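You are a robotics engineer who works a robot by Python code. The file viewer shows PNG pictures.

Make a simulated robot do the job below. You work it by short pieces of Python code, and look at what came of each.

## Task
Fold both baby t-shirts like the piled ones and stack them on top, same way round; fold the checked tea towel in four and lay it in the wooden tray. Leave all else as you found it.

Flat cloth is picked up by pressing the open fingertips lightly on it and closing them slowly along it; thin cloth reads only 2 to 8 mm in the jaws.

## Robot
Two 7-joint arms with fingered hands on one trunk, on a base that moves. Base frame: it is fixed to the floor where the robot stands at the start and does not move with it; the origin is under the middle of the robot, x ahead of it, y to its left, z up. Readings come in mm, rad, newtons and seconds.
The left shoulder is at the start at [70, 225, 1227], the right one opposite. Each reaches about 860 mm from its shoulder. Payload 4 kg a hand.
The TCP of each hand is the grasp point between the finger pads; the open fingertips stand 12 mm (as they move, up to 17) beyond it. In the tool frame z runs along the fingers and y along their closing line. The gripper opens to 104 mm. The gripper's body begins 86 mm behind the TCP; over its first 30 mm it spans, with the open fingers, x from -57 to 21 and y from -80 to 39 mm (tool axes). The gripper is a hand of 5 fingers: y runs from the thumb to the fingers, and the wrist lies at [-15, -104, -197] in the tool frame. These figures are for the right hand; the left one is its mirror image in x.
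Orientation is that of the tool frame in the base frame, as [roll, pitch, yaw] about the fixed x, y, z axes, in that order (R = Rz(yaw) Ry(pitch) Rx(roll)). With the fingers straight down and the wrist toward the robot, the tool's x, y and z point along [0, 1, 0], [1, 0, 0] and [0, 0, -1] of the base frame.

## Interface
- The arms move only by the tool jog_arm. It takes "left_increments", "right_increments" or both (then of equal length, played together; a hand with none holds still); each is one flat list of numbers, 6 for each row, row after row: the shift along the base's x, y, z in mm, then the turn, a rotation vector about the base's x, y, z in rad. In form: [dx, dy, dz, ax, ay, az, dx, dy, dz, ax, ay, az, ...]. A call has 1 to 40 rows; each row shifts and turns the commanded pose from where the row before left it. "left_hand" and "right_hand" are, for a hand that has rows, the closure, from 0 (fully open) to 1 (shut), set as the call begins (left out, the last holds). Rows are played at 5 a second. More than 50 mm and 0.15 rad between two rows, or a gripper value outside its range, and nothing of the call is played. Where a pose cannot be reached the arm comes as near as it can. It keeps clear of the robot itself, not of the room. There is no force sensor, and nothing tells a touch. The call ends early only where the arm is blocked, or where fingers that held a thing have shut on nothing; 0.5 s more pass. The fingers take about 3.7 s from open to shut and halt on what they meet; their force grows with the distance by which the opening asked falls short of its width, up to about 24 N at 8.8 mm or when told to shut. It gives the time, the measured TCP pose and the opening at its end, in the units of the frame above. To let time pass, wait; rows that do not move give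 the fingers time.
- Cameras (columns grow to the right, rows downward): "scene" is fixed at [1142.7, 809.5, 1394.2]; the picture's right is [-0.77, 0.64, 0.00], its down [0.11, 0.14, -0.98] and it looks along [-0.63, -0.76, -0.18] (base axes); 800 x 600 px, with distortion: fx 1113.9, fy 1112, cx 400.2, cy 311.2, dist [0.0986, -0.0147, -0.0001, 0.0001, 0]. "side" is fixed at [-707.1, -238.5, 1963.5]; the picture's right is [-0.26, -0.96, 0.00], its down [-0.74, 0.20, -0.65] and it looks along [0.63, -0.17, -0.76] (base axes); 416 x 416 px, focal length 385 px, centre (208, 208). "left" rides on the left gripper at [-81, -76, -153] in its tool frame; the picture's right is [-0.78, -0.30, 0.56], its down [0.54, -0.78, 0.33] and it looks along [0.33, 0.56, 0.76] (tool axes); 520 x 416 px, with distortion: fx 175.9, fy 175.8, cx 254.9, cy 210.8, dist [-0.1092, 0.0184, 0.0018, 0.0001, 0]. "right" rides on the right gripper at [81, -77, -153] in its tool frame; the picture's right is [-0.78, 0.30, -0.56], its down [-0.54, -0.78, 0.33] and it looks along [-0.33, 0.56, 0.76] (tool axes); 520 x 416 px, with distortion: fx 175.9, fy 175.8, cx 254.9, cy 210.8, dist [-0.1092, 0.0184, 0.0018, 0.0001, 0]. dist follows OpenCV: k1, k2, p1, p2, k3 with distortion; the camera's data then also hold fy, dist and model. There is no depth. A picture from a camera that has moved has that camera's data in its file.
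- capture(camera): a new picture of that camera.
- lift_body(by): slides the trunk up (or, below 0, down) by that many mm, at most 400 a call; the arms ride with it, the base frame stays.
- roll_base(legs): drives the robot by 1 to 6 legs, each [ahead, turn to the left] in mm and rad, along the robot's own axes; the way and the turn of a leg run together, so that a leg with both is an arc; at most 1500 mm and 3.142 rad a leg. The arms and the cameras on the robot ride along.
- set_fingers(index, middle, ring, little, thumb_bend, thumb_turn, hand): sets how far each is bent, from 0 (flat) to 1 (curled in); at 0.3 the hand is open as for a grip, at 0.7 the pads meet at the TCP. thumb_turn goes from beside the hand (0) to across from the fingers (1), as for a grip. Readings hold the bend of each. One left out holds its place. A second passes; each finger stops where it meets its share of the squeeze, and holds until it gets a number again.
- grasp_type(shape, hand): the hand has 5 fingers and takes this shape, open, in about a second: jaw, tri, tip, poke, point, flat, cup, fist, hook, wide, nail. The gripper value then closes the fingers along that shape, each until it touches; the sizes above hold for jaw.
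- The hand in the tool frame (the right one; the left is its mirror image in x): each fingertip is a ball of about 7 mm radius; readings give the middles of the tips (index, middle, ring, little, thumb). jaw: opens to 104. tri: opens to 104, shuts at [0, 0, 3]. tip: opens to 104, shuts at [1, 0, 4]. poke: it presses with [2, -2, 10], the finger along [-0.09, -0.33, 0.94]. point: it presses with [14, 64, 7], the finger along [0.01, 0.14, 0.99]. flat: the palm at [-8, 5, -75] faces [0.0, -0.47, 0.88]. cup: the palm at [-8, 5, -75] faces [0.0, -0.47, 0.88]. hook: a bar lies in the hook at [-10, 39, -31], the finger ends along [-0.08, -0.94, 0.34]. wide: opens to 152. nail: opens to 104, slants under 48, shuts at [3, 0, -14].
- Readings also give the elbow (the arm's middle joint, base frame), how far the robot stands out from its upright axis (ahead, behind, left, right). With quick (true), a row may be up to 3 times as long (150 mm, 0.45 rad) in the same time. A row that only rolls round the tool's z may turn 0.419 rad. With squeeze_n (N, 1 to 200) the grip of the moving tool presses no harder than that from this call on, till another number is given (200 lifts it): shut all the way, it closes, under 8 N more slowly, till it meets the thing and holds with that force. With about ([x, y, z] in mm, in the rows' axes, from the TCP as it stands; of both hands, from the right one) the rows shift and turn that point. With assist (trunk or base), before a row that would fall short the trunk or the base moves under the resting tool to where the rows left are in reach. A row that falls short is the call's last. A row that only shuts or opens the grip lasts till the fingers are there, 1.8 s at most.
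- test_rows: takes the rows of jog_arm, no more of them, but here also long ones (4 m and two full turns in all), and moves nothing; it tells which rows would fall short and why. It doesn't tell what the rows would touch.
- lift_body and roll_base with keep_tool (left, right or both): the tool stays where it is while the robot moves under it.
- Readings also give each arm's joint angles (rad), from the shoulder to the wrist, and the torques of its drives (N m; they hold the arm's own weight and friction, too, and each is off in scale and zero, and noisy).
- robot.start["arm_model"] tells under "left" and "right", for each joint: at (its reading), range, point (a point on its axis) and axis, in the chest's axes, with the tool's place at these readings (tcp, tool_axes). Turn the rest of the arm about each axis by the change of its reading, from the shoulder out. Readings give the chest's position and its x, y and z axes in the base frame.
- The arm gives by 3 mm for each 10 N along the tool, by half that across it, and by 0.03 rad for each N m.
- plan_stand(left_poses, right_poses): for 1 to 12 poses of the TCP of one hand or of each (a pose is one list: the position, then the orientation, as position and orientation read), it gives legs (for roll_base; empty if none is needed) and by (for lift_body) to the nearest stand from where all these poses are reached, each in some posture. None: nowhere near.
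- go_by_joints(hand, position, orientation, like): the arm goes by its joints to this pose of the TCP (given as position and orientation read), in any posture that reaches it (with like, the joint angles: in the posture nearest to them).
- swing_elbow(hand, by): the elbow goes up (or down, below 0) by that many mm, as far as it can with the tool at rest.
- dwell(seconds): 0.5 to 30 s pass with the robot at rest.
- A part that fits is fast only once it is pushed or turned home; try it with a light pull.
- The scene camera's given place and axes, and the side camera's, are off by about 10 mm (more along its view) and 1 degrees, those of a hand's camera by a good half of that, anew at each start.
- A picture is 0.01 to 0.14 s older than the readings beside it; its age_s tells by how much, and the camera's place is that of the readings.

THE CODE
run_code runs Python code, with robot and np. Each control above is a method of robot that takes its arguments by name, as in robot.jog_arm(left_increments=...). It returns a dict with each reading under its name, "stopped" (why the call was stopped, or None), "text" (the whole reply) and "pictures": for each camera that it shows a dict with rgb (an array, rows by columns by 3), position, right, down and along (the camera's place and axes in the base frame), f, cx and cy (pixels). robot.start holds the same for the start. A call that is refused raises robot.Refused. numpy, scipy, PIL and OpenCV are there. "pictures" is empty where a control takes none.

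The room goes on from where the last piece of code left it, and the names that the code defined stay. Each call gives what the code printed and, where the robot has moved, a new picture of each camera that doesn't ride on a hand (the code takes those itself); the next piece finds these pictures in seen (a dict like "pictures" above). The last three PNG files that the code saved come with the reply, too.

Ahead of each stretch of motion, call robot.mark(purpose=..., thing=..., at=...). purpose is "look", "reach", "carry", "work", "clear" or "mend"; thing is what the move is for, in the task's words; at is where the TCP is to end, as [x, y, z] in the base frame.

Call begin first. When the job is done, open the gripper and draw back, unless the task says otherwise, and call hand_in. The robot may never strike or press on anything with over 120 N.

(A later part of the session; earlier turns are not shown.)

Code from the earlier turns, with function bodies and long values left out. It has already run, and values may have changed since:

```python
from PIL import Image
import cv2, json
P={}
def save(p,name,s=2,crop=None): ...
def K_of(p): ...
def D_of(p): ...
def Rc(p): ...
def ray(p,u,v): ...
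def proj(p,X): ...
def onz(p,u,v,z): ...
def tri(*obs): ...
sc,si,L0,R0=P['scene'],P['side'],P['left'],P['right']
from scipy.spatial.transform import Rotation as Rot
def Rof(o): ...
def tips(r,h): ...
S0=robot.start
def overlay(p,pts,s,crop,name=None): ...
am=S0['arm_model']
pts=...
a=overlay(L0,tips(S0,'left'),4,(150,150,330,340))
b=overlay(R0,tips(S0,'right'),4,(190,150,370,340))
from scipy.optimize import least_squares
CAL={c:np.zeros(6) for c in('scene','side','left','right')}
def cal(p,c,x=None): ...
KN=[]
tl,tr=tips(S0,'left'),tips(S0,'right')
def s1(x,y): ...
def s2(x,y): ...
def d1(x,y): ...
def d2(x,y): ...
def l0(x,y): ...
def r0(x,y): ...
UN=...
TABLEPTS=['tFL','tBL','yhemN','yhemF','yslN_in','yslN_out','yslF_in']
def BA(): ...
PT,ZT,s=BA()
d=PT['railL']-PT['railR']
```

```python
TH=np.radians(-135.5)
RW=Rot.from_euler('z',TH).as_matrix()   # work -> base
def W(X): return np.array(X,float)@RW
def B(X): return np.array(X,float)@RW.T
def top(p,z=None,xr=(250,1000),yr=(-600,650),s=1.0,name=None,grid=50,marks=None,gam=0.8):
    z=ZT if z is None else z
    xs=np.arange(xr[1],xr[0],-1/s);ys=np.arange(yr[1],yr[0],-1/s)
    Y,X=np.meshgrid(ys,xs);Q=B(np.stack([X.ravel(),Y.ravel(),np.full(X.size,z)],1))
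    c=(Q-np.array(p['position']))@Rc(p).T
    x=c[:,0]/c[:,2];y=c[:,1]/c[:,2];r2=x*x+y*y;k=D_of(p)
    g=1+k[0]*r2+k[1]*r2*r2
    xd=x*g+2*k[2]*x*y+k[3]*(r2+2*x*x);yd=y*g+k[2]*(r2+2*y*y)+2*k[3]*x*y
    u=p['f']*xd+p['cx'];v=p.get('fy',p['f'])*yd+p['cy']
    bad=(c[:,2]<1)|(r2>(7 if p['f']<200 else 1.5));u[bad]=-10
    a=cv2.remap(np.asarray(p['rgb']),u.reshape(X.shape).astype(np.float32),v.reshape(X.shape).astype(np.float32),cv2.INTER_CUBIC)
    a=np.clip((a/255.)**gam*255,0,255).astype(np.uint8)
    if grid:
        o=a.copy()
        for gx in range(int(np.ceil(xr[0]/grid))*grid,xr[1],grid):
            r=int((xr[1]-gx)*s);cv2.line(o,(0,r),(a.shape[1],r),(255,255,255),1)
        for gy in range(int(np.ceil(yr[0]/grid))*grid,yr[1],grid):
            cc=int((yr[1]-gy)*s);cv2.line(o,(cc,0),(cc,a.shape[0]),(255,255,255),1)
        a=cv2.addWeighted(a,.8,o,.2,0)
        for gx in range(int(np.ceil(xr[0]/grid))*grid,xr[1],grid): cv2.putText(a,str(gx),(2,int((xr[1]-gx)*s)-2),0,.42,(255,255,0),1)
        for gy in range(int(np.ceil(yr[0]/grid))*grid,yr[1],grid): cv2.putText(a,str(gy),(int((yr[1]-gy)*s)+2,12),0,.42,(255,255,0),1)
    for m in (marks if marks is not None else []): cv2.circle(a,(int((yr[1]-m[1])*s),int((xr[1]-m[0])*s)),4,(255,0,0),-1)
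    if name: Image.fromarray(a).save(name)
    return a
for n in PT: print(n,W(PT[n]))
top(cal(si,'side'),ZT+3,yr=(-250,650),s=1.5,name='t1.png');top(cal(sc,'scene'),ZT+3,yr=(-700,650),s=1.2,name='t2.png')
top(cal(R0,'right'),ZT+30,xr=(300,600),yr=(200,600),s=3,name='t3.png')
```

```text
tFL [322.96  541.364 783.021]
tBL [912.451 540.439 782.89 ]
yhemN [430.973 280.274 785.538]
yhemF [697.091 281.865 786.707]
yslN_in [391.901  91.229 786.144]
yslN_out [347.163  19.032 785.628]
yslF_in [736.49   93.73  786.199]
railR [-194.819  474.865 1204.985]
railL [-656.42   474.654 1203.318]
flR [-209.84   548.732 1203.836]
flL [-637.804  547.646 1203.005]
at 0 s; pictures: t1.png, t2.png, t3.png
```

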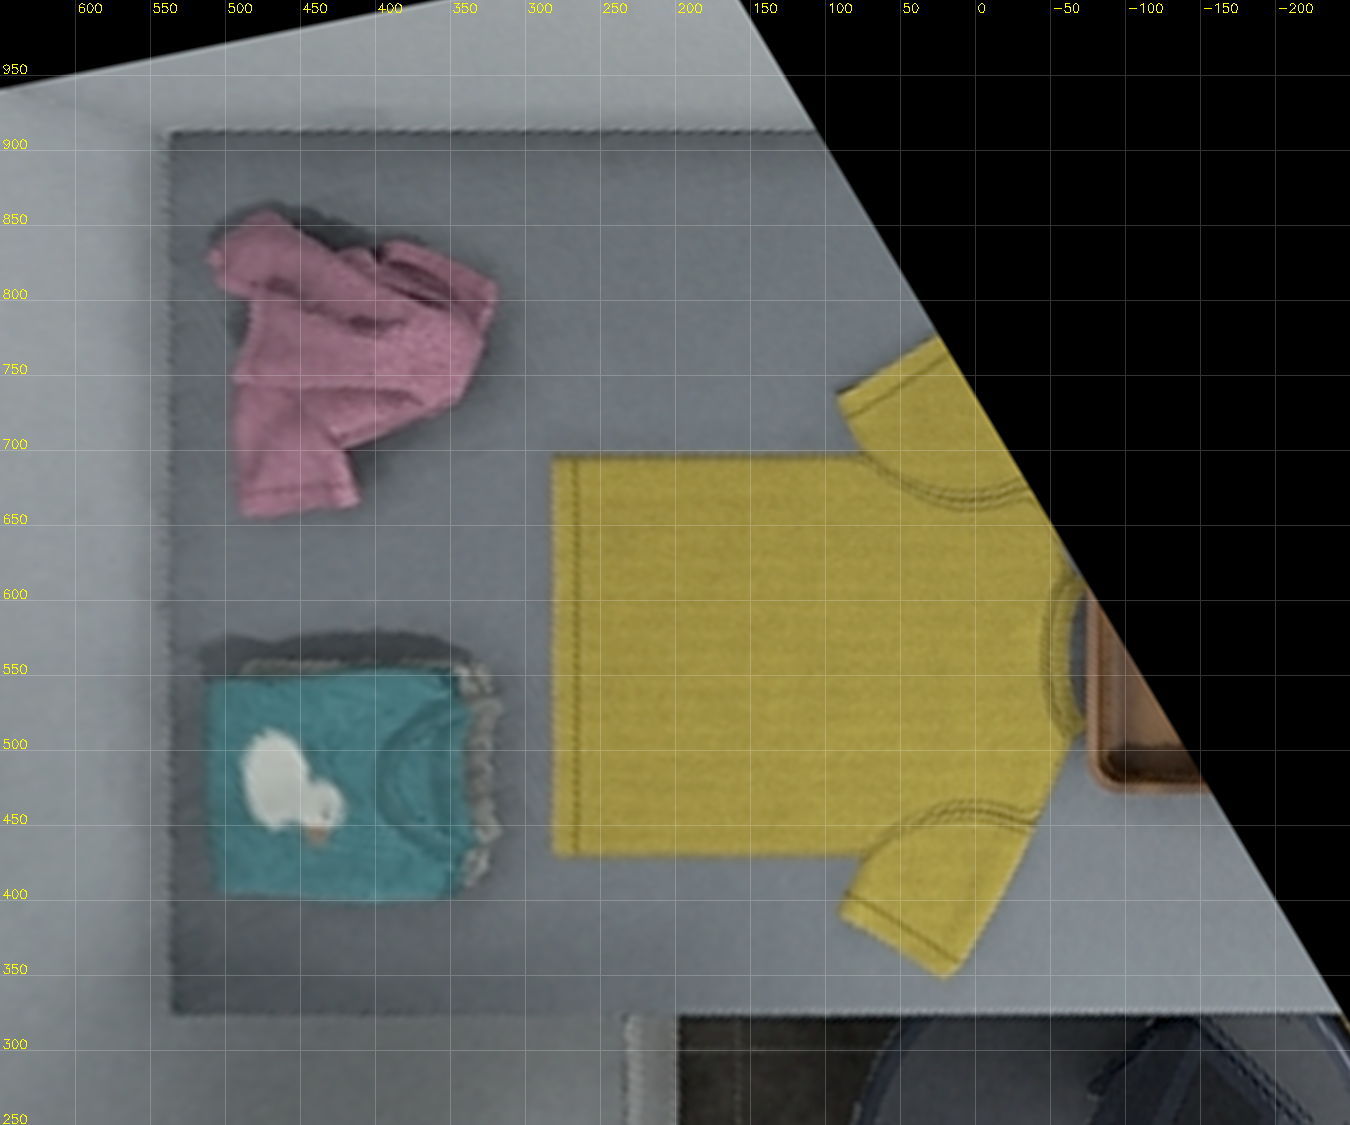

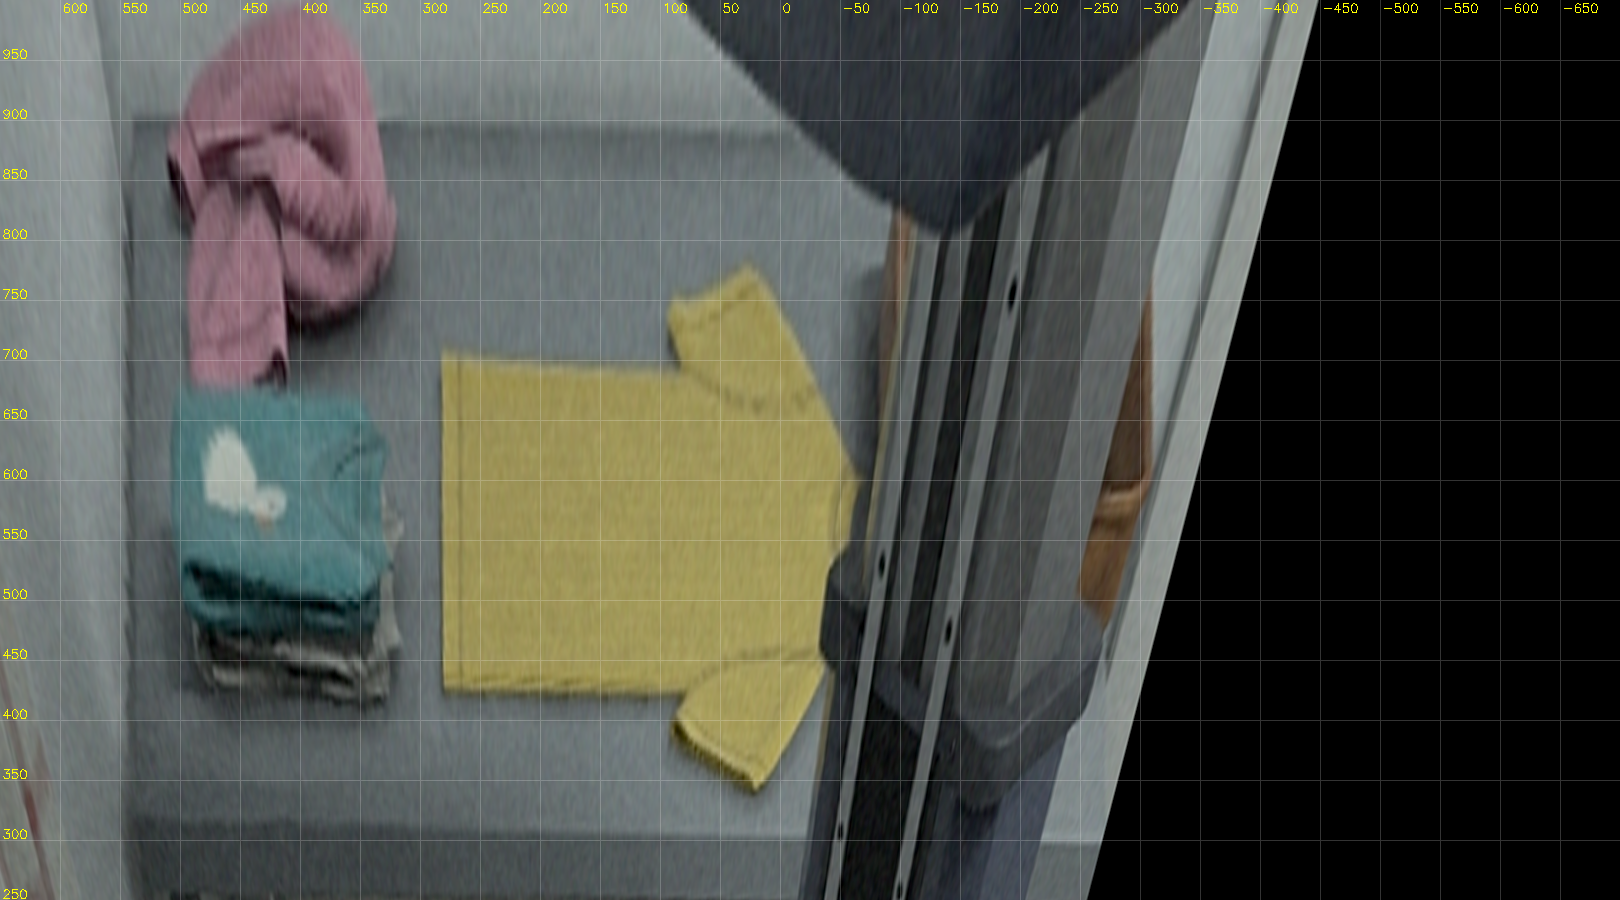

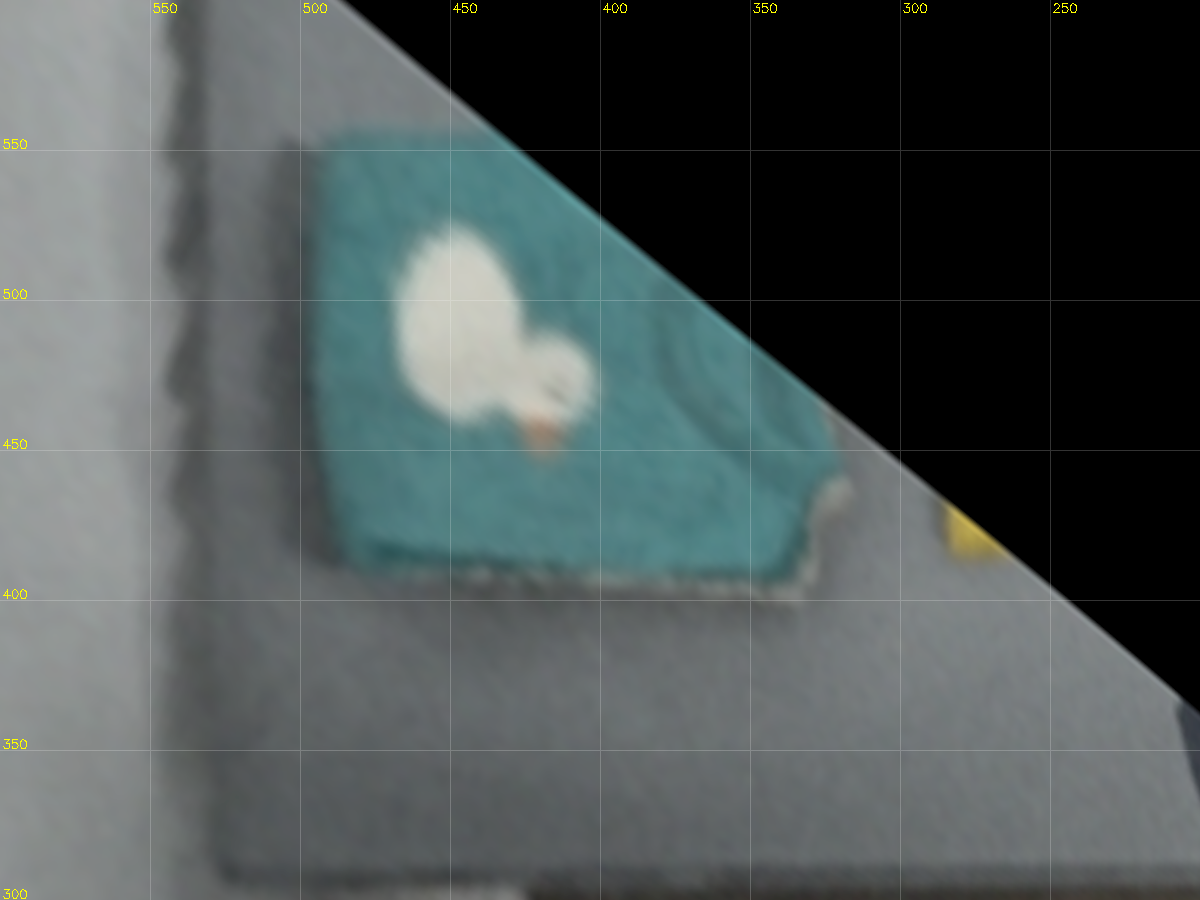

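```python
AM={h:{k:np.array(v) for k,v in S0['arm_model'][h].items()} for h in('left','right')}
def fk(h,q):
    m=AM[h];R=np.eye(3);t=np.zeros(3);ps=[];ax=[]
    for i in range(7):
        a=m['axis'][i]/np.linalg.norm(m['axis'][i]);p=m['point'][i]
        ps.append(R@p+t);ax.append(R@a)
        Ri=Rot.from_rotvec(a*(q[i]-m['at'][i])).as_matrix()
        t=R@(p-Ri@p)+t;R=R@Ri
    return R@m['tcp']+t,R@m['tool_axes'].T,np.array(ps),np.array(ax)
for h in AM:
    p,R,ps,ax=fk(h,np.zeros(7));print(h,p,R,ps,ax,sep='\n')
R_DOWN=np.array([[0,1,0],[1,0,0],[0,0,-1.]]).T
def Rw(yaw=0,pitch=0,roll=0):
    # work-frame tool rotation: yaw about Z; pitch>0 tilts fingers toward tool +y (forward); roll>0 tilts the fingers to the hand's left
    return Rot.from_euler('z',yaw,degrees=True).as_matrix()@Rot.from_euler('y',-pitch,degrees=True).as_matrix()@Rot.from_euler('x',roll,degrees=True).as_matrix()@R_DOWN
print(Rw(0,20,0)[:,2],Rw(0,0,20)[:,2])
r=robot.test_rows(right_increments=[0,200,-100,0,0,0]);print(r)
help(robot.jog_arm)
```

```text
left
[  34.705  210.256 -860.222]
[[-0.     0.799 -0.602]
 [ 1.     0.    -0.   ]
 [-0.    -0.602 -0.799]]
[[  69.9    155.2      0.1  ]
 [  69.825  225.2      0.148]
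 [  69.866  225.159  -98.84 ]
 [  89.908  225.148 -329.807]
 [  69.912  225.252 -428.97 ]
 [  69.948  225.266 -639.796]
 [  69.951  225.244 -694.857]]
[[ 0. -1.  0.]
 [ 1.  0.  0.]
 [-0. -0.  1.]
 [ 0. -1. -0.]
 [-0.  0.  1.]
 [ 0. -1.  0.]
 [-0. -0.  1.]]
right
[  34.638 -210.052 -860.364]
[[-0.     0.799 -0.602]
 [ 1.    -0.    -0.   ]
 [-0.    -0.602 -0.799]]
[[  69.9   -154.8      0.1  ]
 [  69.894 -224.8      0.104]
 [  69.893 -224.835  -98.922]
 [  89.94  -224.835 -329.967]
 [  69.996 -224.921 -429.16 ]
 [  69.958 -225.013 -639.958]
 [  70.    -224.971 -694.979]]
[[ 0. -1.  0.]
 [-1. -0. -0.]
 [-0. -0. -1.]
 [ 0. -1.  0.]
 [-0. -0. -1.]
 [ 0. -1.  0.]
 [-0. -0. -1.]]
[ 0.342  0.    -0.94 ] [ 0.     0.342 -0.94 ]
{'stopped': None, 'text': 'right hand would fall short: row 1 (row 1: joint 4 at its end (1 is at the shoulder); short by 98.0 mm and 0.0 rad; the last pose is in reach with the trunk moved by -50.0 mm; with assist the robot looks for a place from which the rows are in reach)\nright fingertips at the last pose, as now bent (base frame): [[307.0, -158.0, 1204.0], [308.0, -175.0, 1203.0], [308.0, -192.0, 1208.0], [306.0, -207.0, 1227.0], [190.0, -165.0, 1205.0]]', 'right hand would fall short': 'row 1 (row 1: joint 4 at its end (1 is at the shoulder); short by 98.0 mm and 0.0 rad; the last pose is in reach with the trunk moved by -50.0 mm; with assist the robot looks for a place from which the rows are in reach)', 'right fingertips at the last pose, as now bent (base frame)': [[307.0, -158.0, 1204.0], [308.0, -175.0, 1203.0], [308.0, -192.0, 1208.0], [306.0, -207.0, 1227.0], [190.0, -165.0, 1205.0]], 'pictures': {}}
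Help on function call in module __main__:

call(**given)
at 0 s; pictures: scene, side
```

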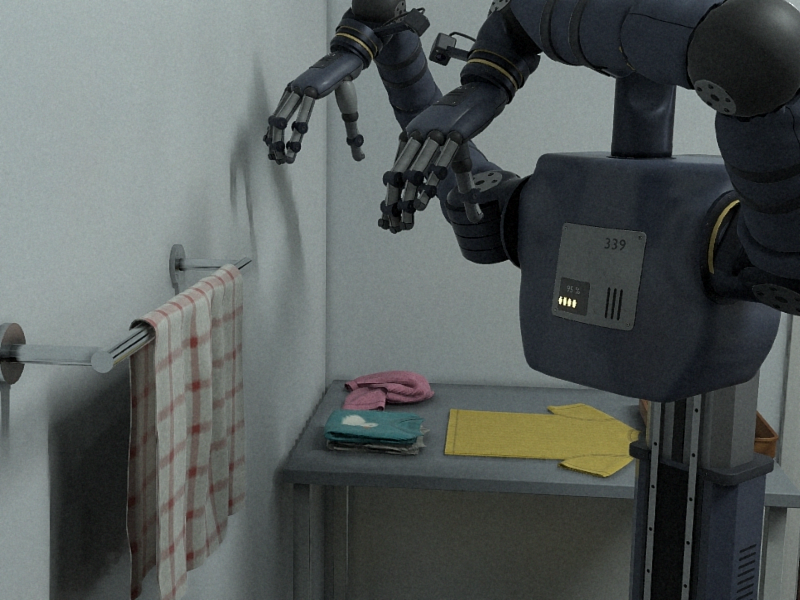

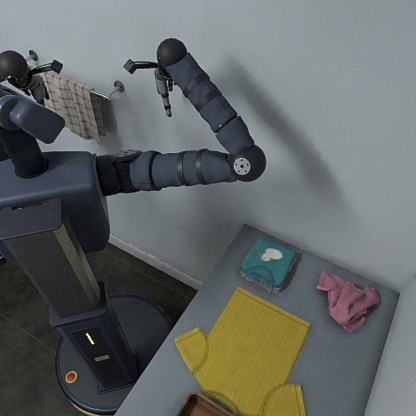

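```python
def ik(h,p,R,q0,sw=None,it=60):
    # chest frame; sw: elbow swivel (deg; 0 = down, + = outward)
    q=np.array(q0,float);lo,hi=AM[h]['range'].T;sg=1 if h=='left' else -1
    S=np.array([69.9,sg*225.,0]);Wc=p+R@np.array([15.*sg,-104.7,-197])
    if sw is not None:
        n=(Wc-S)/np.linalg.norm(Wc-S);o=np.array([0,sg,0.]);dn=np.array([0,0,-1.])
        a=np.cross(n,np.array([0,1.,0]))*-1
        a=a/np.linalg.norm(a);b=np.cross(n,a);b=b*np.sign(b@o)
        e=a*np.cos(np.radians(sw))+b*np.sin(np.radians(sw));nn=np.cross(n,e)
    for _ in range(it):
        t,Rt,ps,ax=fk(h,q)
        er=np.concatenate([p-t,200*Rot.from_matrix(R@Rt.T).as_rotvec()])
        J=np.vstack([np.cross(ax,t-ps).T,200*ax.T])
        if sw is not None:
            Je=np.cross(ax,ps[3]-ps);Je[3:]=0
            er=np.append(er,-(ps[3]-S)@nn*.5);J=np.vstack([J,Je@nn*.5])
        if np.abs(er).max()<.05:break
        dq=J.T@np.linalg.solve(J@J.T+25*np.eye(len(er)),er);dq*=min(1,.4/np.abs(dq).max())
        q=np.clip(q+dq,lo,hi)
    return q,np.abs(er).max()
def chestT(x,y,hd,z): return np.array([x,y,z]),Rot.from_euler('z',hd,degrees=True).as_matrix()
def posture(h,pw,Rwk,stand,sw,q0=None):
    c,Rc_=chestT(*stand)
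    q0=[.2,.5,0,1.6,0,-.8,0] if q0 is None else q0
    q,e=ik(h,Rc_.T@(np.array(pw,float)-c),Rc_.T@Rwk,q0,sw)
    ps=fk(h,q)[2]
    return q,e,c+Rc_@ps[3],ps[3],ps[5]
st=(70,25,20,1227)
for h,pw,yaw in [('left',(445,265,795),-15),('left',(680,265,795),-15),('left',(445,265,950),-15),('right',(385,45,795),15),('right',(745,45,795),15),('right',(385,45,950),15),('left',(500,480,850),-20),('left',(690,450,800),0)]:
    print(h,pw)
    for sw in(0,20,40,60):
        q,e,E,Ec,Wc=posture(h,pw,Rw(yaw),st,sw);print('  ',sw,q.round(2),round(e,1),E.round(0),Ec.round(0),Wc.round(0))
```

```text
left (445, 265, 795)
   0 [-0.08 -0.08 -0.12  2.02  0.22 -1.38 -0.5 ] 0.0 [ 62. 229. 898.] [  63.  195. -329.] [ 357.  169. -235.]
   20 [-0.02  0.19 -0.33  2.02  0.32 -1.3  -0.2 ] 0.0 [ 51. 319. 902.] [  83.  282. -325.] [ 357.  169. -235.]
   40 [ 0.11  0.45 -0.57  2.02  0.4  -1.19  0.1 ] 0.0 [ 60. 404. 929.] [ 120.  360. -298.] [ 357.  169. -235.]
   60 [ 0.34  0.67 -0.89  2.02  0.44 -1.07  0.4 ] 0.0 [ 87. 475. 977.] [ 170.  417. -250.] [ 358.  169. -235.]
left (680, 265, 795)
   0 [ 0.63 -0.21 -0.12  1.03  0.17 -1.09 -0.46] 0.0 [276. 264. 978.] [ 275.  154. -249.] [ 578.   89. -235.]
   20 [ 0.67 -0.05 -0.42  1.03  0.38 -1.04 -0.26] 0.0 [273. 313. 981.] [ 289.  201. -246.] [ 578.   89. -235.]
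   40 [ 0.76  0.09 -0.73  1.03  0.58 -0.96 -0.08] 0.0 [277. 358. 999.] [ 308.  242. -228.] [ 578.   89. -235.]
   60 [ 0.89  0.2  -1.05  1.03  0.77 -0.85  0.1 ] 0.0 [ 287.  394. 1029.] [ 330.  273. -198.] [ 578.   89. -235.]
left (445, 265, 950)
   0 [ 0.21 -0.09 -0.16  2.28  0.23 -1.9  -0.31] 0.0 [152. 261. 910.] [ 158.  193. -317.] [357. 170. -80.]
   20 [ 0.29  0.21 -0.33  2.28  0.44 -1.8   0.01] 0.0 [140. 357. 922.] [ 180.  288. -305.] [358. 169. -80.]
   40 [ 0.43  0.49 -0.55  2.28  0.61 -1.63  0.3 ] 0.0 [138. 445. 965.] [ 208.  371. -262.] [358. 169. -80.]
   60 [ 0.67  0.73 -0.85  2.28  0.73 -1.43  0.55] 0.0 [ 146.  514. 1034.] [ 239.  433. -193.] [358. 169. -80.]
right (385, 45, 795)
   0 [-0.64 -0.2  -0.41  2.3  -0.56 -1.12  0.27] 0.0 [  22. -153.  957.] [-106. -150. -270.] [ 198.  -95. -235.]
   20 [-0.49  0.07 -0.56  2.3  -0.55 -1.29  0.56] 0.0 [  85. -222.  928.] [ -71. -237. -299.] [ 198.  -95. -235.]
   40 [-0.3   0.32 -0.76  2.3  -0.48 -1.45  0.85] 0.0 [ 168. -273.  919.] [ -10. -314. -308.] [ 198.  -95. -235.]
   60 [-0.04  0.51 -1.03  2.3  -0.37 -1.59  1.15] 0.0 [ 262. -300.  930.] [  69. -371. -297.] [ 198.  -95. -235.]
right (745, 45, 795)
   0 [ 0.44 -0.01 -0.01  1.37 -0.07 -1.17  0.1 ] 0.0 [ 362. -104.  938.] [ 230. -221. -289.] [ 536. -218. -235.]
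   20 [ 0.48  0.2  -0.29  1.37  0.1  -1.17  0.35] 0.0 [ 389. -162.  947.] [ 236. -285. -280.] [ 536. -218. -235.]
   40 [ 0.57  0.39 -0.59  1.37  0.26 -1.12  0.59] 0.0 [ 422. -209.  976.] [ 251. -341. -251.] [ 536. -218. -235.]
   60 [ 0.74  0.55 -0.94  1.37  0.42 -1.05  0.83] 0.0 [ 458. -241. 1020.] [ 274. -382. -207.] [ 536. -218. -235.]
right (385, 45, 950)
   0 [-0.3  -0.22 -0.68  2.51 -0.74 -1.82  0.16] 35.6 [ 109. -110.  917.] [  -9. -140. -310.] [ 214.  -70. -106.]
   20 [-0.08  0.03 -0.78  2.51 -0.58 -2.01  0.45] 33.7 [ 200. -161.  897.] [  58. -219. -330.] [ 218.  -74. -107.]
   40 [ 0.17  0.24 -0.93  2.51 -0.33 -2.01  0.82] 32.3 [ 297. -200.  910.] [ 136. -289. -317.] [ 221.  -77. -107.]
   60 [ 0.47  0.41 -1.14  2.51 -0.02 -2.01  1.24] 37.7 [ 391. -220.  955.] [ 217. -340. -272.] [ 224.  -79. -104.]
left (500, 480, 850)
   0 [ 0.38  0.2   0.2   1.6   0.62 -1.57 -0.8 ] 0.0 [163. 374. 935.] [ 207.  296. -292.] [ 489.  359. -180.]
   20 [ 0.36  0.45 -0.05  1.6   0.84 -1.4  -0.61] 0.0 [126. 435. 955.] [ 193.  366. -272.] [ 489.  359. -180.]
   40 [ 0.41  0.68 -0.33  1.6   1.03 -1.19 -0.45] 0.0 [103. 493. 996.] [ 191.  428. -231.] [ 489.  359. -180.]
   60 [ 0.58  0.89 -0.7   1.6   1.21 -0.96 -0.32] 0.0 [  97.  539. 1054.] [ 201.  474. -173.] [ 489.  359. -180.]
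left (690, 450, 800)
   0 [ 0.82  0.02  0.01  0.75  0.27 -0.98 -0.45] 0.0 [ 296.  354. 1017.] [ 325.  231. -210.] [ 635.  237. -230.]
   20 [ 0.84  0.14 -0.32  0.75  0.51 -0.93 -0.3 ] 0.0 [ 286.  386. 1023.] [ 327.  265. -204.] [ 635.  237. -230.]
   40 [ 0.9   0.25 -0.66  0.75  0.74 -0.85 -0.16] 0.0 [ 282.  415. 1039.] [ 332.  295. -188.] [ 635.  237. -230.]
   60 [ 0.99  0.33 -1.01  0.75  0.98 -0.75 -0.04] 0.0 [ 283.  439. 1063.] [ 342.  317. -164.] [ 635.  237. -230.]
at 0 s; pictures: none, as the robot has not moved
```

```python
def show(r):
    global ST
    ST=r
    print('t',r['time'],'stopped',r['stopped'])
    for h in('left','right'):
        R=RW.T@Rof(r[h+'_orientation'])
        e=Rot.from_matrix(R@R_DOWN.T).as_euler('xyz',degrees=True)
        print(h,'W',W(r[h+'_position']).round(1),'yaw/pitch/roll',np.array([e[2],-e[1],e[0]]).round(1),'open',r[h+'_opening'],'elbow',W(r[h+'_elbow']).round(0),'q',np.round(r[h+'_joint angles'],2))
    b=r['robot x, y, heading'];c=W(r['chest position']);ax=W(r['chest axes'][0])
    print('chest',c.round(1),round(np.degrees(np.arctan2(ax[1],ax[0])),1),'base',W([b[0],b[1],0])[:2].round(1),round(np.degrees(b[2]-TH),1))
robot.mark(purpose='reach',thing='yellow baby t-shirt',at=B([445,265,950]).tolist())
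r=robot.roll_base(legs=[[0,float(np.radians(-115.5))],[75,0]])
show(r)
```

```text
t 6.5 stopped None
left W [ 425.3  142.7 1265.1] yaw/pitch/roll [20.  -0.1 -0.1] open 103.7 elbow [ 272.  425. 1420.] q [ 2.2   0.31 -1.34  2.    1.66 -1.78  1.7 ]
right W [ 428.6 -233.2 1307.4] yaw/pitch/roll [19.9  0.2 -0.1] open 103.7 elbow [ 173. -476. 1323.] q [ 1.1   2.13 -0.11  2.2   2.2  -1.57  0.47]
chest [  70.6   25.4 1227. ] 19.9 base [73.3 24.6] 20.0
at 6 s; pictures: scene, side
```

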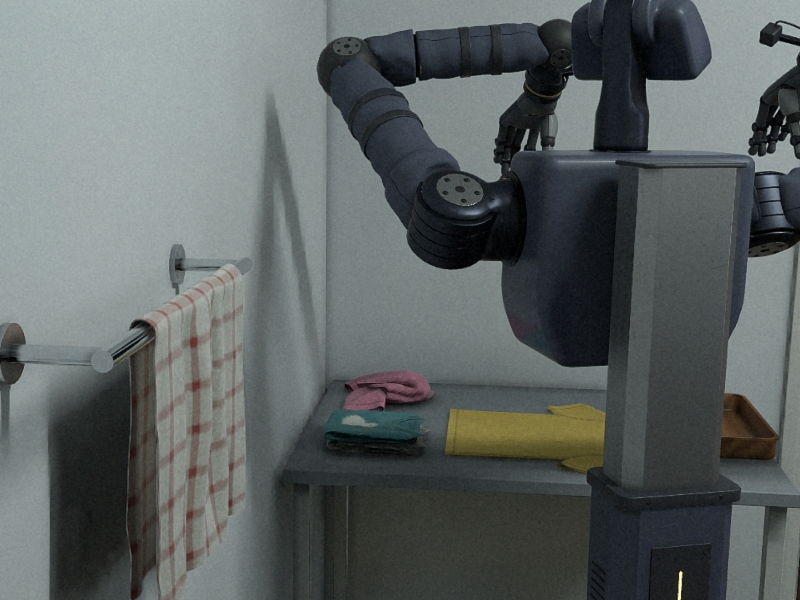

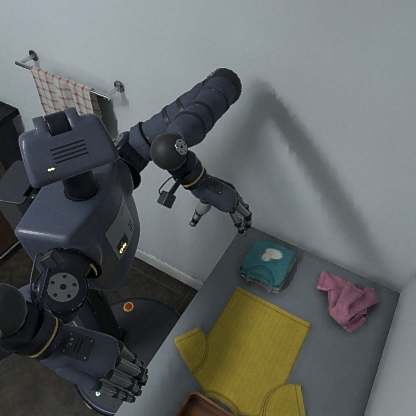

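```python
def cap(c): return robot.capture(camera=c)['pictures'][c]
sc1,si1,L1,R1=[cap(c) for c in('scene','side','left','right')];S1=ST
save(L1,'left.png',2.5);save(R1,'right.png',2.5)
def standnow():
    c=W(ST['chest position']);ax=W(ST['chest axes'][0]);return (c[0],c[1],np.degrees(np.arctan2(ax[1],ax[0])),c[2])
def jpath(h,q1,n=11,stand=None,q0=None):
    c,Rc_=chestT(*(stand or standnow()));q0=np.array(ST[h+'_joint angles']) if q0 is None else q0
    for s in np.linspace(0,1,n):
        t,R,ps,_=fk(h,q0+(q1-q0)*s);print('  ',round(s,1),'tcp',(c+Rc_@t).round(0),'wrist',(c+Rc_@ps[5]).round(0),'elbow',(c+Rc_@ps[3]).round(0))
q,e,E,_,_=posture('left',(450,265,900),Rw(-15),standnow(),25);print(q);jpath('left',q)
q,e,E,_,_=posture('right',(390,45,880),Rw(15),standnow(),35);print(q,e);jpath('right',q)
pts1=np.vstack([tips(ST,'left'),tips(ST,'right'),ST['left_elbow']])
a=overlay(cal(sc1,'scene'),pts1,3,(300,0,800,250));b=overlay(cal(si1,'side'),pts1,5,(0,130,300,416))
Image.fromarray(np.vstack([a,b])).save('o1.png')
```

```text
[ 0.195  0.277 -0.383  2.209  0.419 -1.602  0.007]
   0.0 tcp [ 425.  143. 1265.] wrist [ 322.  122. 1462.] elbow [ 272.  425. 1420.]
   0.1 tcp [ 439.  132. 1238.] wrist [ 341.  136. 1439.] elbow [ 303.  436. 1367.]
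   0.2 tcp [ 452.  125. 1213.] wrist [ 358.  152. 1414.] elbow [ 324.  443. 1309.]
   0.3 tcp [ 465.  121. 1188.] wrist [ 373.  171. 1386.] elbow [ 333.  446. 1247.]
   0.4 tcp [ 478.  123. 1162.] wrist [ 386.  191. 1354.] elbow [ 331.  445. 1184.]
   0.5 tcp [ 490.  130. 1132.] wrist [ 396.  212. 1318.] elbow [ 317.  440. 1123.]
   0.6 tcp [ 499.  145. 1098.] wrist [ 401.  233. 1279.] elbow [ 293.  431. 1066.]
   0.7 tcp [ 503.  167. 1057.] wrist [ 400.  254. 1236.] elbow [ 258.  419. 1015.]
   0.8 tcp [ 499.  195. 1009.] wrist [ 393.  273. 1190.] elbow [214. 404. 972.]
   0.9 tcp [482. 228. 956.] wrist [ 377.  291. 1143.] elbow [163. 386. 939.]
   1.0 tcp [450. 265. 900.] wrist [ 353.  307. 1097.] elbow [107. 366. 917.]
[-0.17   0.237 -0.783  2.51  -0.458 -1.77   0.707] 0.021534929122765334
   0.0 tcp [ 428. -233. 1308.] wrist [ 334. -282. 1504.] elbow [ 173. -476. 1323.]
   0.1 tcp [ 487. -237. 1253.] wrist [ 404. -266. 1459.] elbow [ 239. -482. 1308.]
   0.2 tcp [ 532. -230. 1189.] wrist [ 457. -240. 1399.] elbow [ 298. -478. 1277.]
   0.3 tcp [ 561. -211. 1120.] wrist [ 490. -210. 1332.] elbow [ 344. -466. 1232.]
   0.4 tcp [ 573. -183. 1050.] wrist [ 501. -176. 1262.] elbow [ 375. -446. 1177.]
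   0.5 tcp [ 567. -147.  986.] wrist [ 493. -140. 1197.] elbow [ 387. -421. 1116.]
   0.6 tcp [ 544. -105.  932.] wrist [ 466. -105. 1142.] elbow [ 379. -390. 1055.]
   0.7 tcp [510. -61. 894.] wrist [ 428.  -73. 1101.] elbow [ 353. -356.  999.]
   0.8 tcp [469. -18. 872.] wrist [ 382.  -43. 1077.] elbow [ 311. -319.  953.]
   0.9 tcp [427.  18. 869.] wrist [ 335.  -17. 1070.] elbow [ 257. -279.  921.]
   1.0 tcp [390.  45. 880.] wrist [ 293.    3. 1077.] elbow [ 196. -236.  905.]
at 6 s; pictures: left.png, right.png
```

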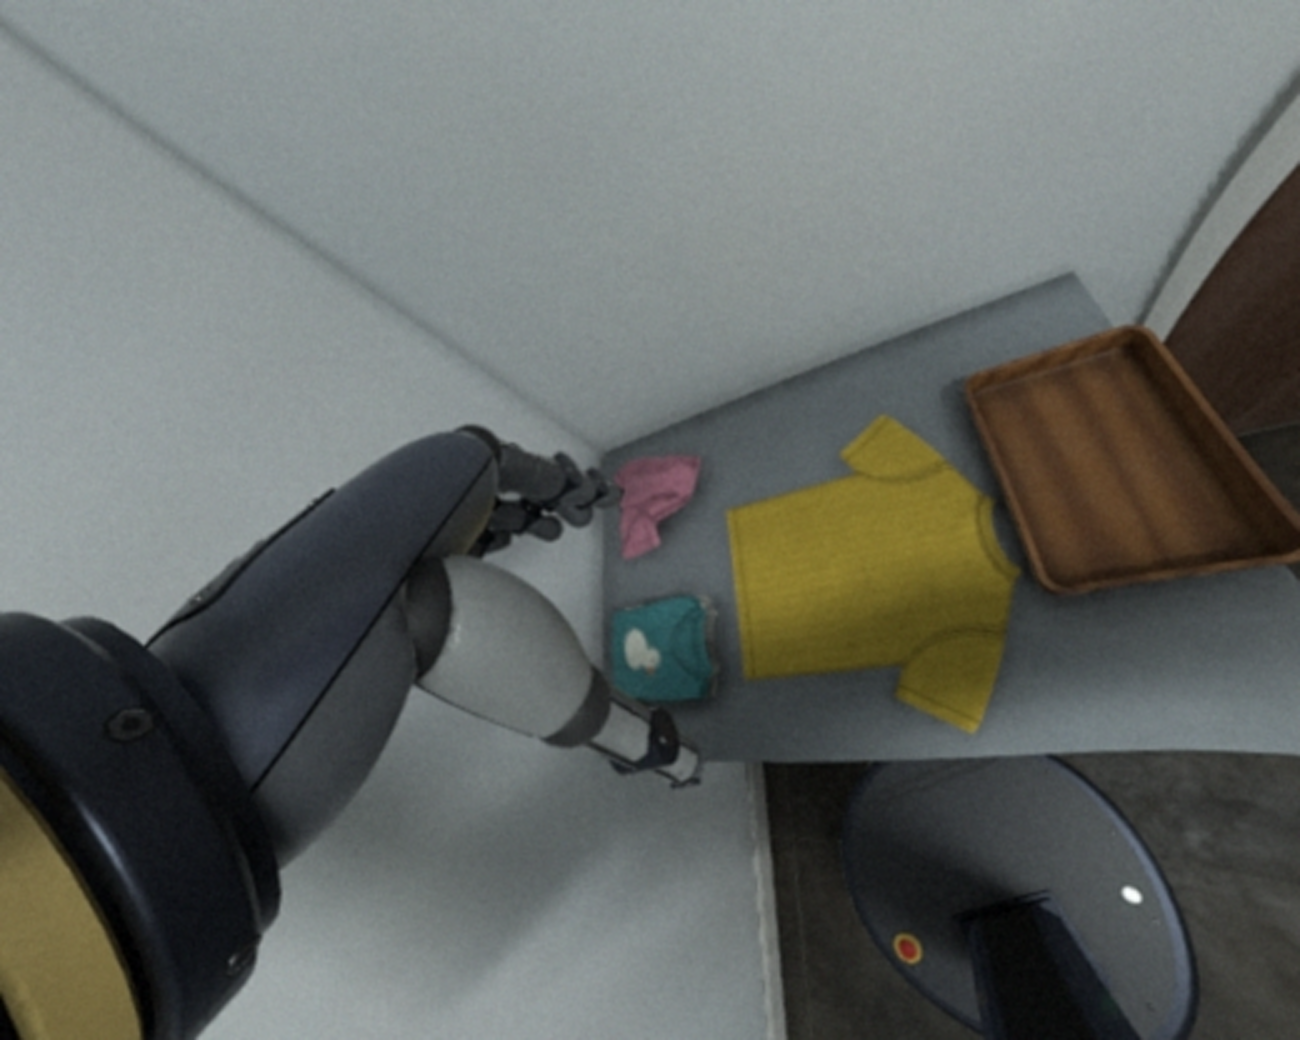

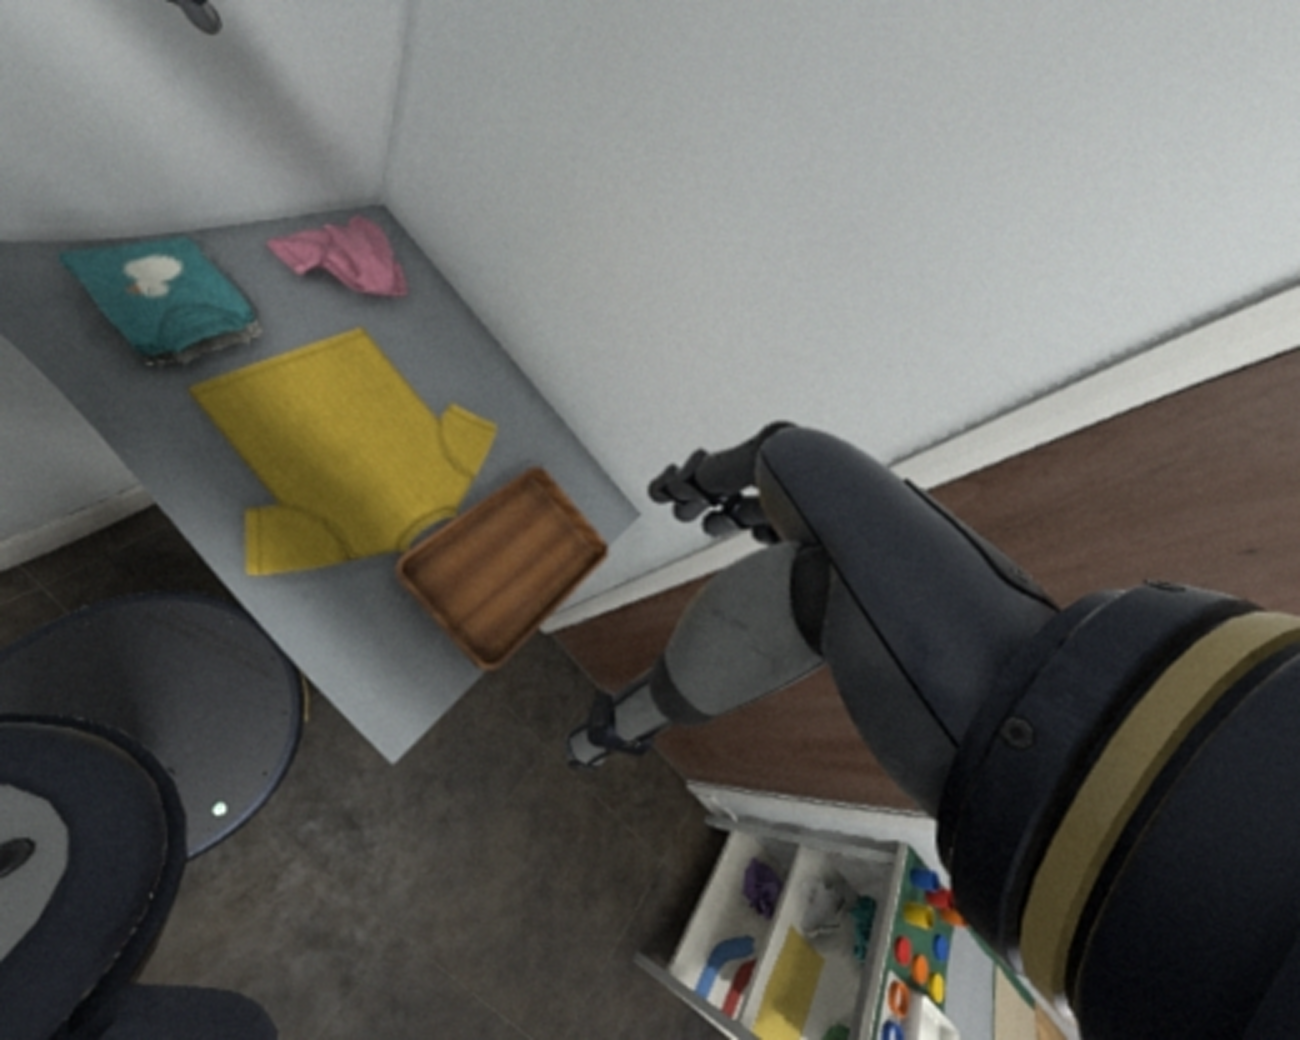

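```python
a=overlay(cal(L1,'left'),[PT[n] for n in TABLEPTS],5,(230,90,520,320),'o1.png')
b=overlay(cal(R1,'right'),[PT[n] for n in TABLEPTS],5,(0,70,290,320),'o2.png')
a=overlay(cal(sc1,'scene'),pts1,3,(300,0,800,250));b=overlay(cal(si1,'side'),pts1,5,(0,130,300,416))
Image.fromarray(np.vstack([a,b])).save('o3.png')
```

```text
at 6 s; pictures: o1.png, o2.png
```

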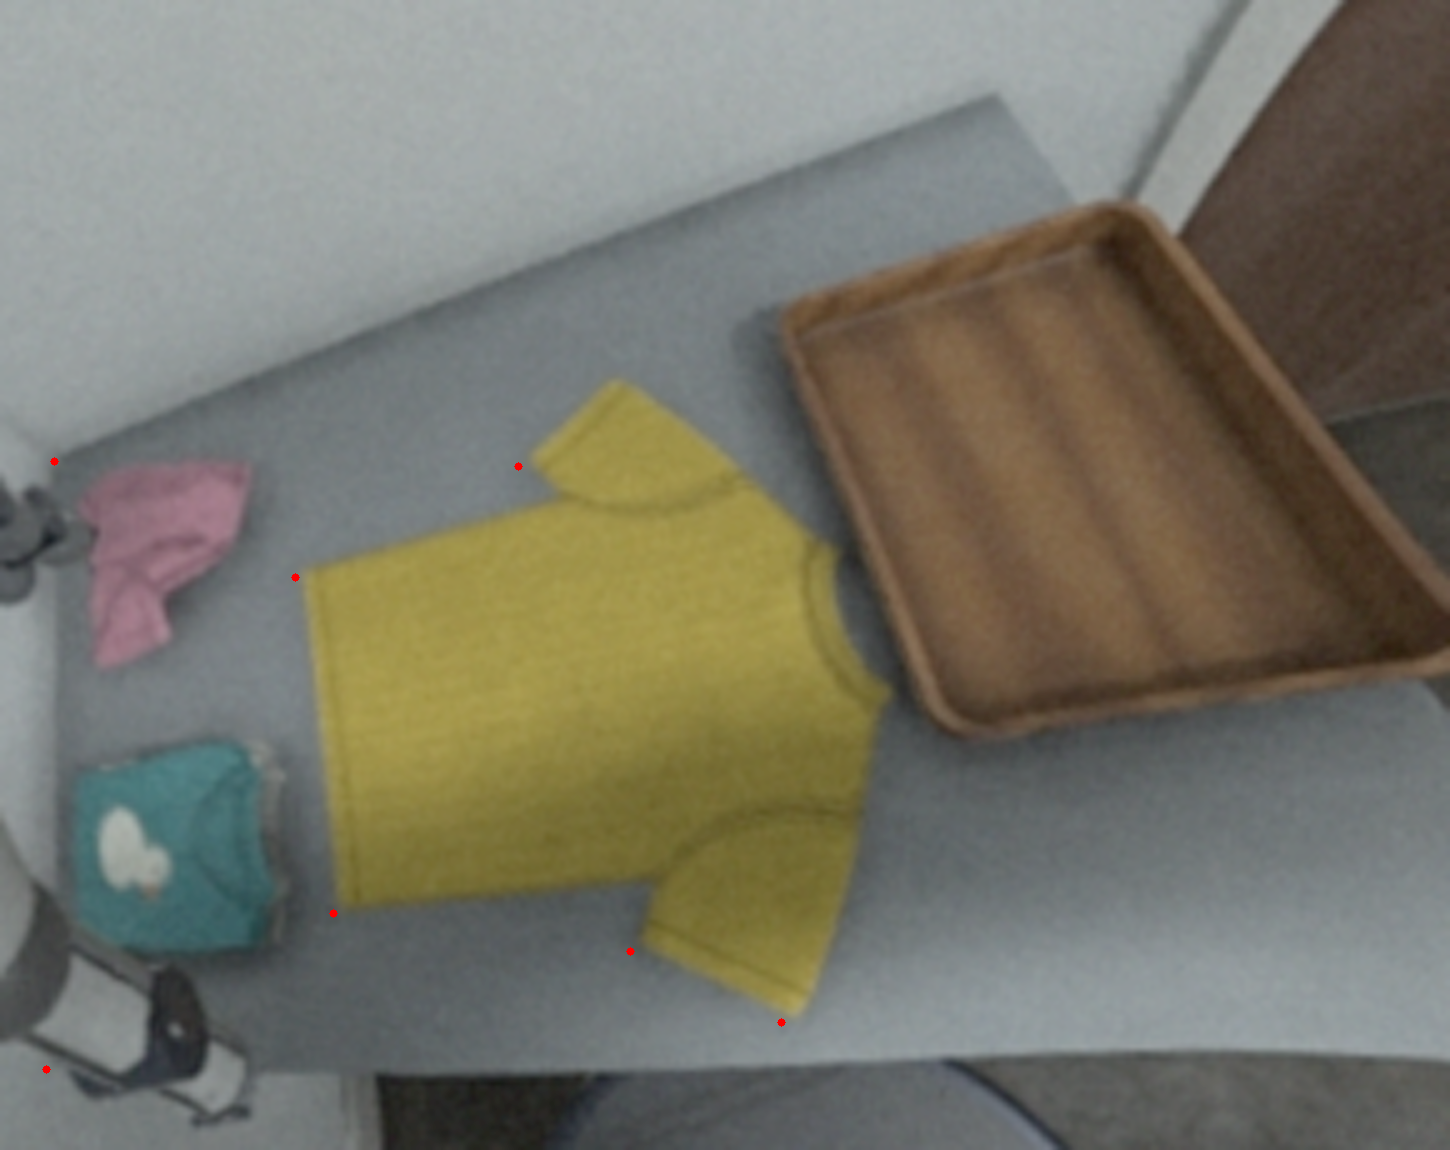

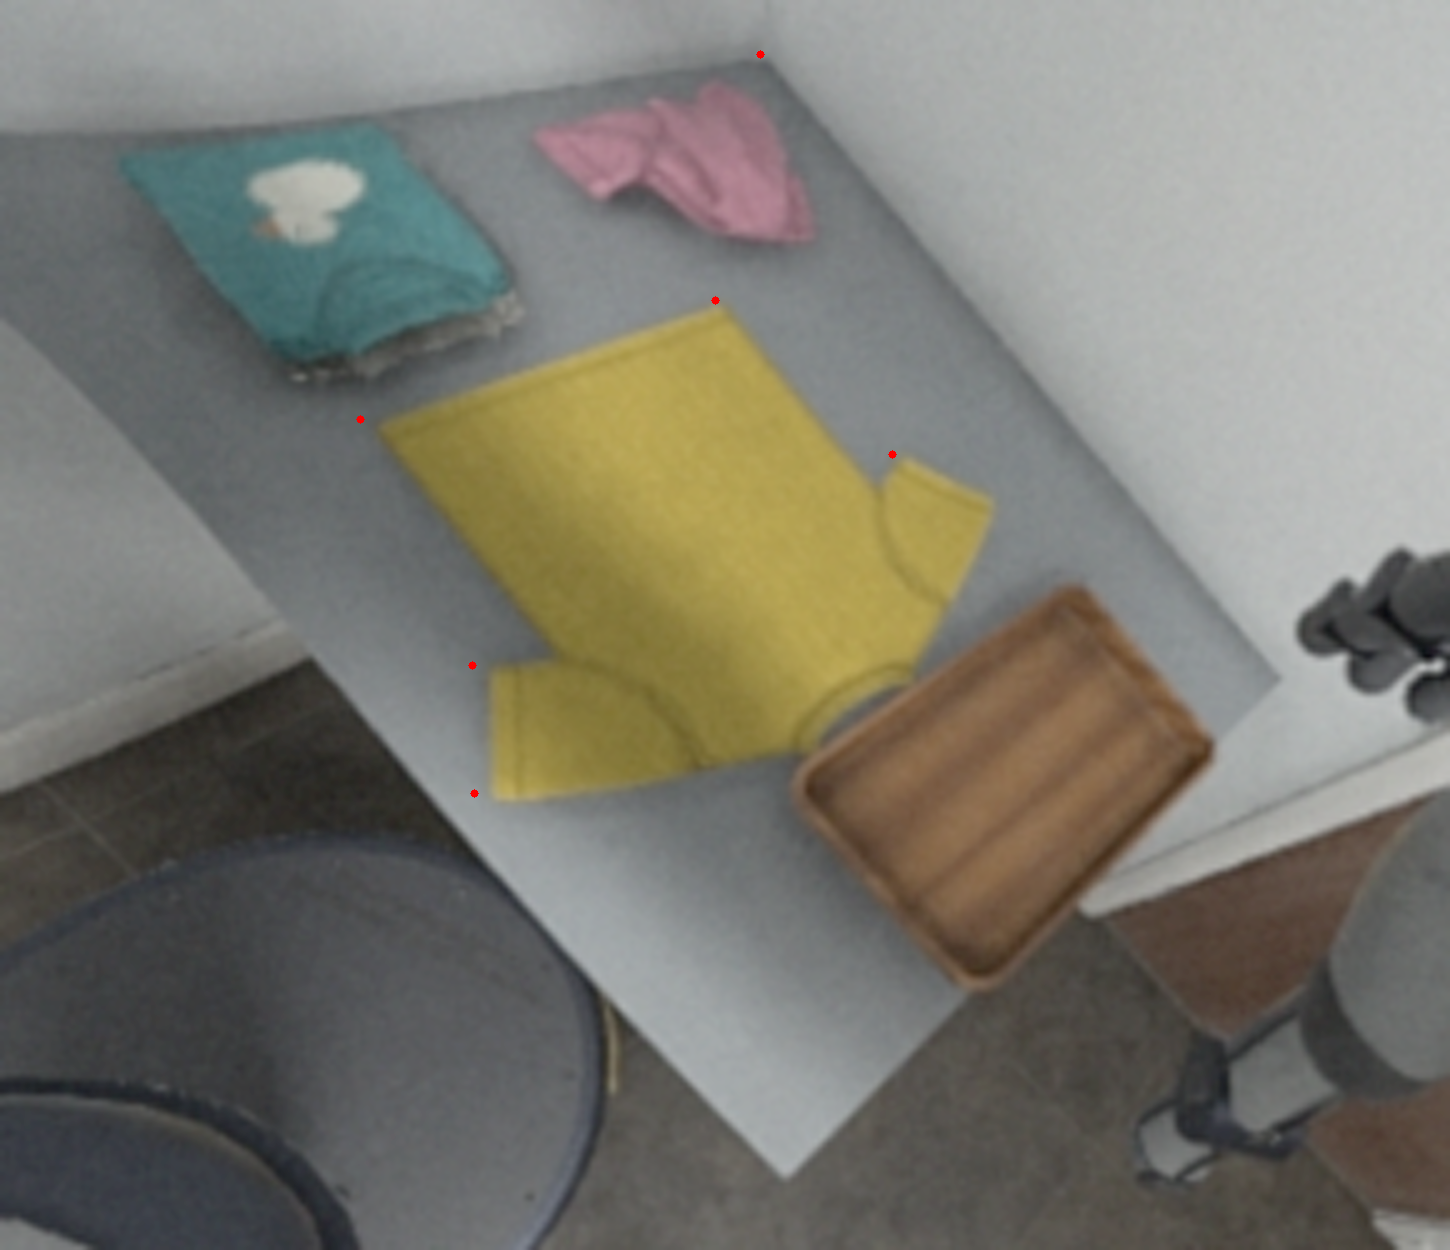

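```python
def l1(x,y): return ('left',L1,230+x/5-.5,90+y/5-.5)
def r1(x,y): return ('right',R1,x/5-.5,70+y/5-.5)
UN['tBL']+=[l1(58,455),r1(768,60)]
UN['yhemN']+=[l1(339,909),r1(378,427)]
UN['yhemF']+=[l1(303,572),r1(722,304)]
UN['yslN_in']+=[l1(641,941),r1(489,671)]
UN['yslN_out']+=[l1(800,1018),r1(494,803)]
UN['yslF_in']+=[l1(530,457),r1(903,457)]
UN['yslF_out']=[l1(617,377),r1(995,500),s1(965,191)]
UN['tBR']=[l1(997,93),r1(1282,678)]
UN['beak']=[l1(151,893),r1(266,228),d1(607,240),s1(322,262)]
UN['duck']=[l1(122,848),r1(306,185),d1(685,230),s1(280,241)]
UN['yarmN']=[l1(652,882),r1(560,659),d1(277,735)]
UN['yarmF']=[l1(563,499),r1(879,497),d1(760,1012)]
TABLEPTS+=['yslF_out','tBR','yarmN','yarmF']
PT,ZT,s=BA()
print(CAL,ZT,s.cost);print(np.round(s.fun,1))
for n in PT: print(n,W(PT[n]))
Lc,Rr=cal(L1,'left'),cal(R1,'right')
for n,a,b in [('tray FL(near,left)',l1(955,735),r1(797,790)),('tray far left',l1(783,312),r1(1075,585)),('tray far right',l1(1135,202),r1(1214,748))]:
    X,e=tri((Lc,a[2],a[3]),(Rr,b[2],b[3]));print(n,W(X),e)
print('tFR',W(onz(Rr,*r1(787,1178)[2:],ZT)))
top(Lc,ZT+3,yr=(-400,600),s=1.5,name='t1.png');top(Rr,ZT+3,yr=(-400,600),s=1.5,name='t2.png')
a=overlay(cal(sc1,'scene'),pts1,3,(300,0,800,250));b=overlay(cal(si1,'side'),pts1,5,(0,130,300,416))
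Image.fromarray(np.vstack([a,b[:700]])).save('o3.png')
```

```text
{'scene': array([ 11.746,  10.433, -13.608,   0.014,  -0.02 ,   0.012]), 'side': array([ 7.399,  6.202, -3.483,  0.002,  0.009,  0.004]), 'left': array([ 4.001,  0.861,  8.343,  0.005, -0.   , -0.008]), 'right': array([ 1.935,  5.001,  4.525,  0.003,  0.005, -0.002])} 783.3682153080439 30.510635766039456
[ 1.2  1.  -0.9  0.8 -1.1  0.6  0.7  0.6 -0.2  0.1  0.5  0.2  1.   0.2  1.7  0.5 -0.  -0.8  0.5  1.3  0.9  0.3  0.5 -0.2 -0.8  0.1 -1.2 -0.4 -0.  -0.6  0.5
 -0.5 -1.3  0.2  1.5  0.1  0.7 -0.3 -0.6 -0.2  0.4  1.   0.4 -0.4 -0.7 -0.   0.7  1.9  0.6 -0.2 -0.7 -1.2 -0.   0.2  0.4  0.6  0.2  0.7  0.7 -1.   0.8  0.2
 -0.3  0.9 -0.4  0.7  0.8 -0.  -0.4 -1.2  1.2  0.1 -0.5 -0.  -0.1 -0.  -0.2  0.7 -0.   0.  -0.3 -0.1 -0.  -0.8  0.4  0.2  0.  -0.1  0.7 -0.1 -0.7  0.1 -0.4
 -0.3  0.9 -0.  -0.2 -0.  -0.1  0.6  0.4  0.7 -0.2  0.   0.5  0.6  0.1  1.2  0.2 -0.1  0.2  0.3 -0.1 -0.7  1.2 -0.8  0.1 -0.3 -0.6 -0.  -0.5  0.3 -0.   0.8
 -0.3  0.4  0.1  0.4  0.7 -0.   2.  -0.6 -1.8  0.8 -0.7 -1.6 -0.5  0.1  0.1 -0.1 -0.5 -0.3 -1.5  0.1 -0.1 -0.2  1.   0.1  0.7 -0.  -0.  -0.2  0.7 -0.1 -0.3
 -1.2  0.2  0.1  0.3  0.6 -0.1 -0.  -0.3 -0.1 -0.1  0.6  0.1  0.3  0.1  0.1  0.   0.1 -0.4 -0.  -0.  -0.5  0.1  0.1 -0.2 -0.1 -0.   0.3  0.3  1.  -0.4 -0.4
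  0.1  0.6 -0.6 -0.1  0.4 -0.4 -0.1 -1.3 -0.4 -0.1 -0.3]
tFL [323.5   537.043 782.618]
tBL [914.017 534.965 783.18 ]
yhemN [432.614 275.231 785.747]
yhemF [698.162 276.856 787.38 ]
yslN_in [394.494  85.825 786.687]
yslN_out [348.719  12.08  786.297]
yslF_in [738.829  87.68  787.351]
railR [-196.037  474.579 1204.423]
railL [-661.296  474.886 1201.788]
flR [-211.273  548.78  1202.529]
flL [-642.194  548.058 1201.039]
yslF_out [784.985  16.093 786.352]
tBR [ 916.471 -282.427  783.457]
beak [451.492 411.394 821.203]
duck [488.084 439.8   821.378]
yarmN [431.049  70.614 786.197]
yarmF [699.995  70.756 785.984]
tray FL(near,left) [486.864 -97.508 812.4  ] [1.4, 1.4]
tray far left [765.716 -92.811 827.6  ] [0.8, 0.8]
tray far right [ 756.063 -274.983  842.4  ] [0.6, 0.6]
tFR [ 327.691 -287.15   783.368]
at 6 s; pictures: t1.png, t2.png, o3.png
```

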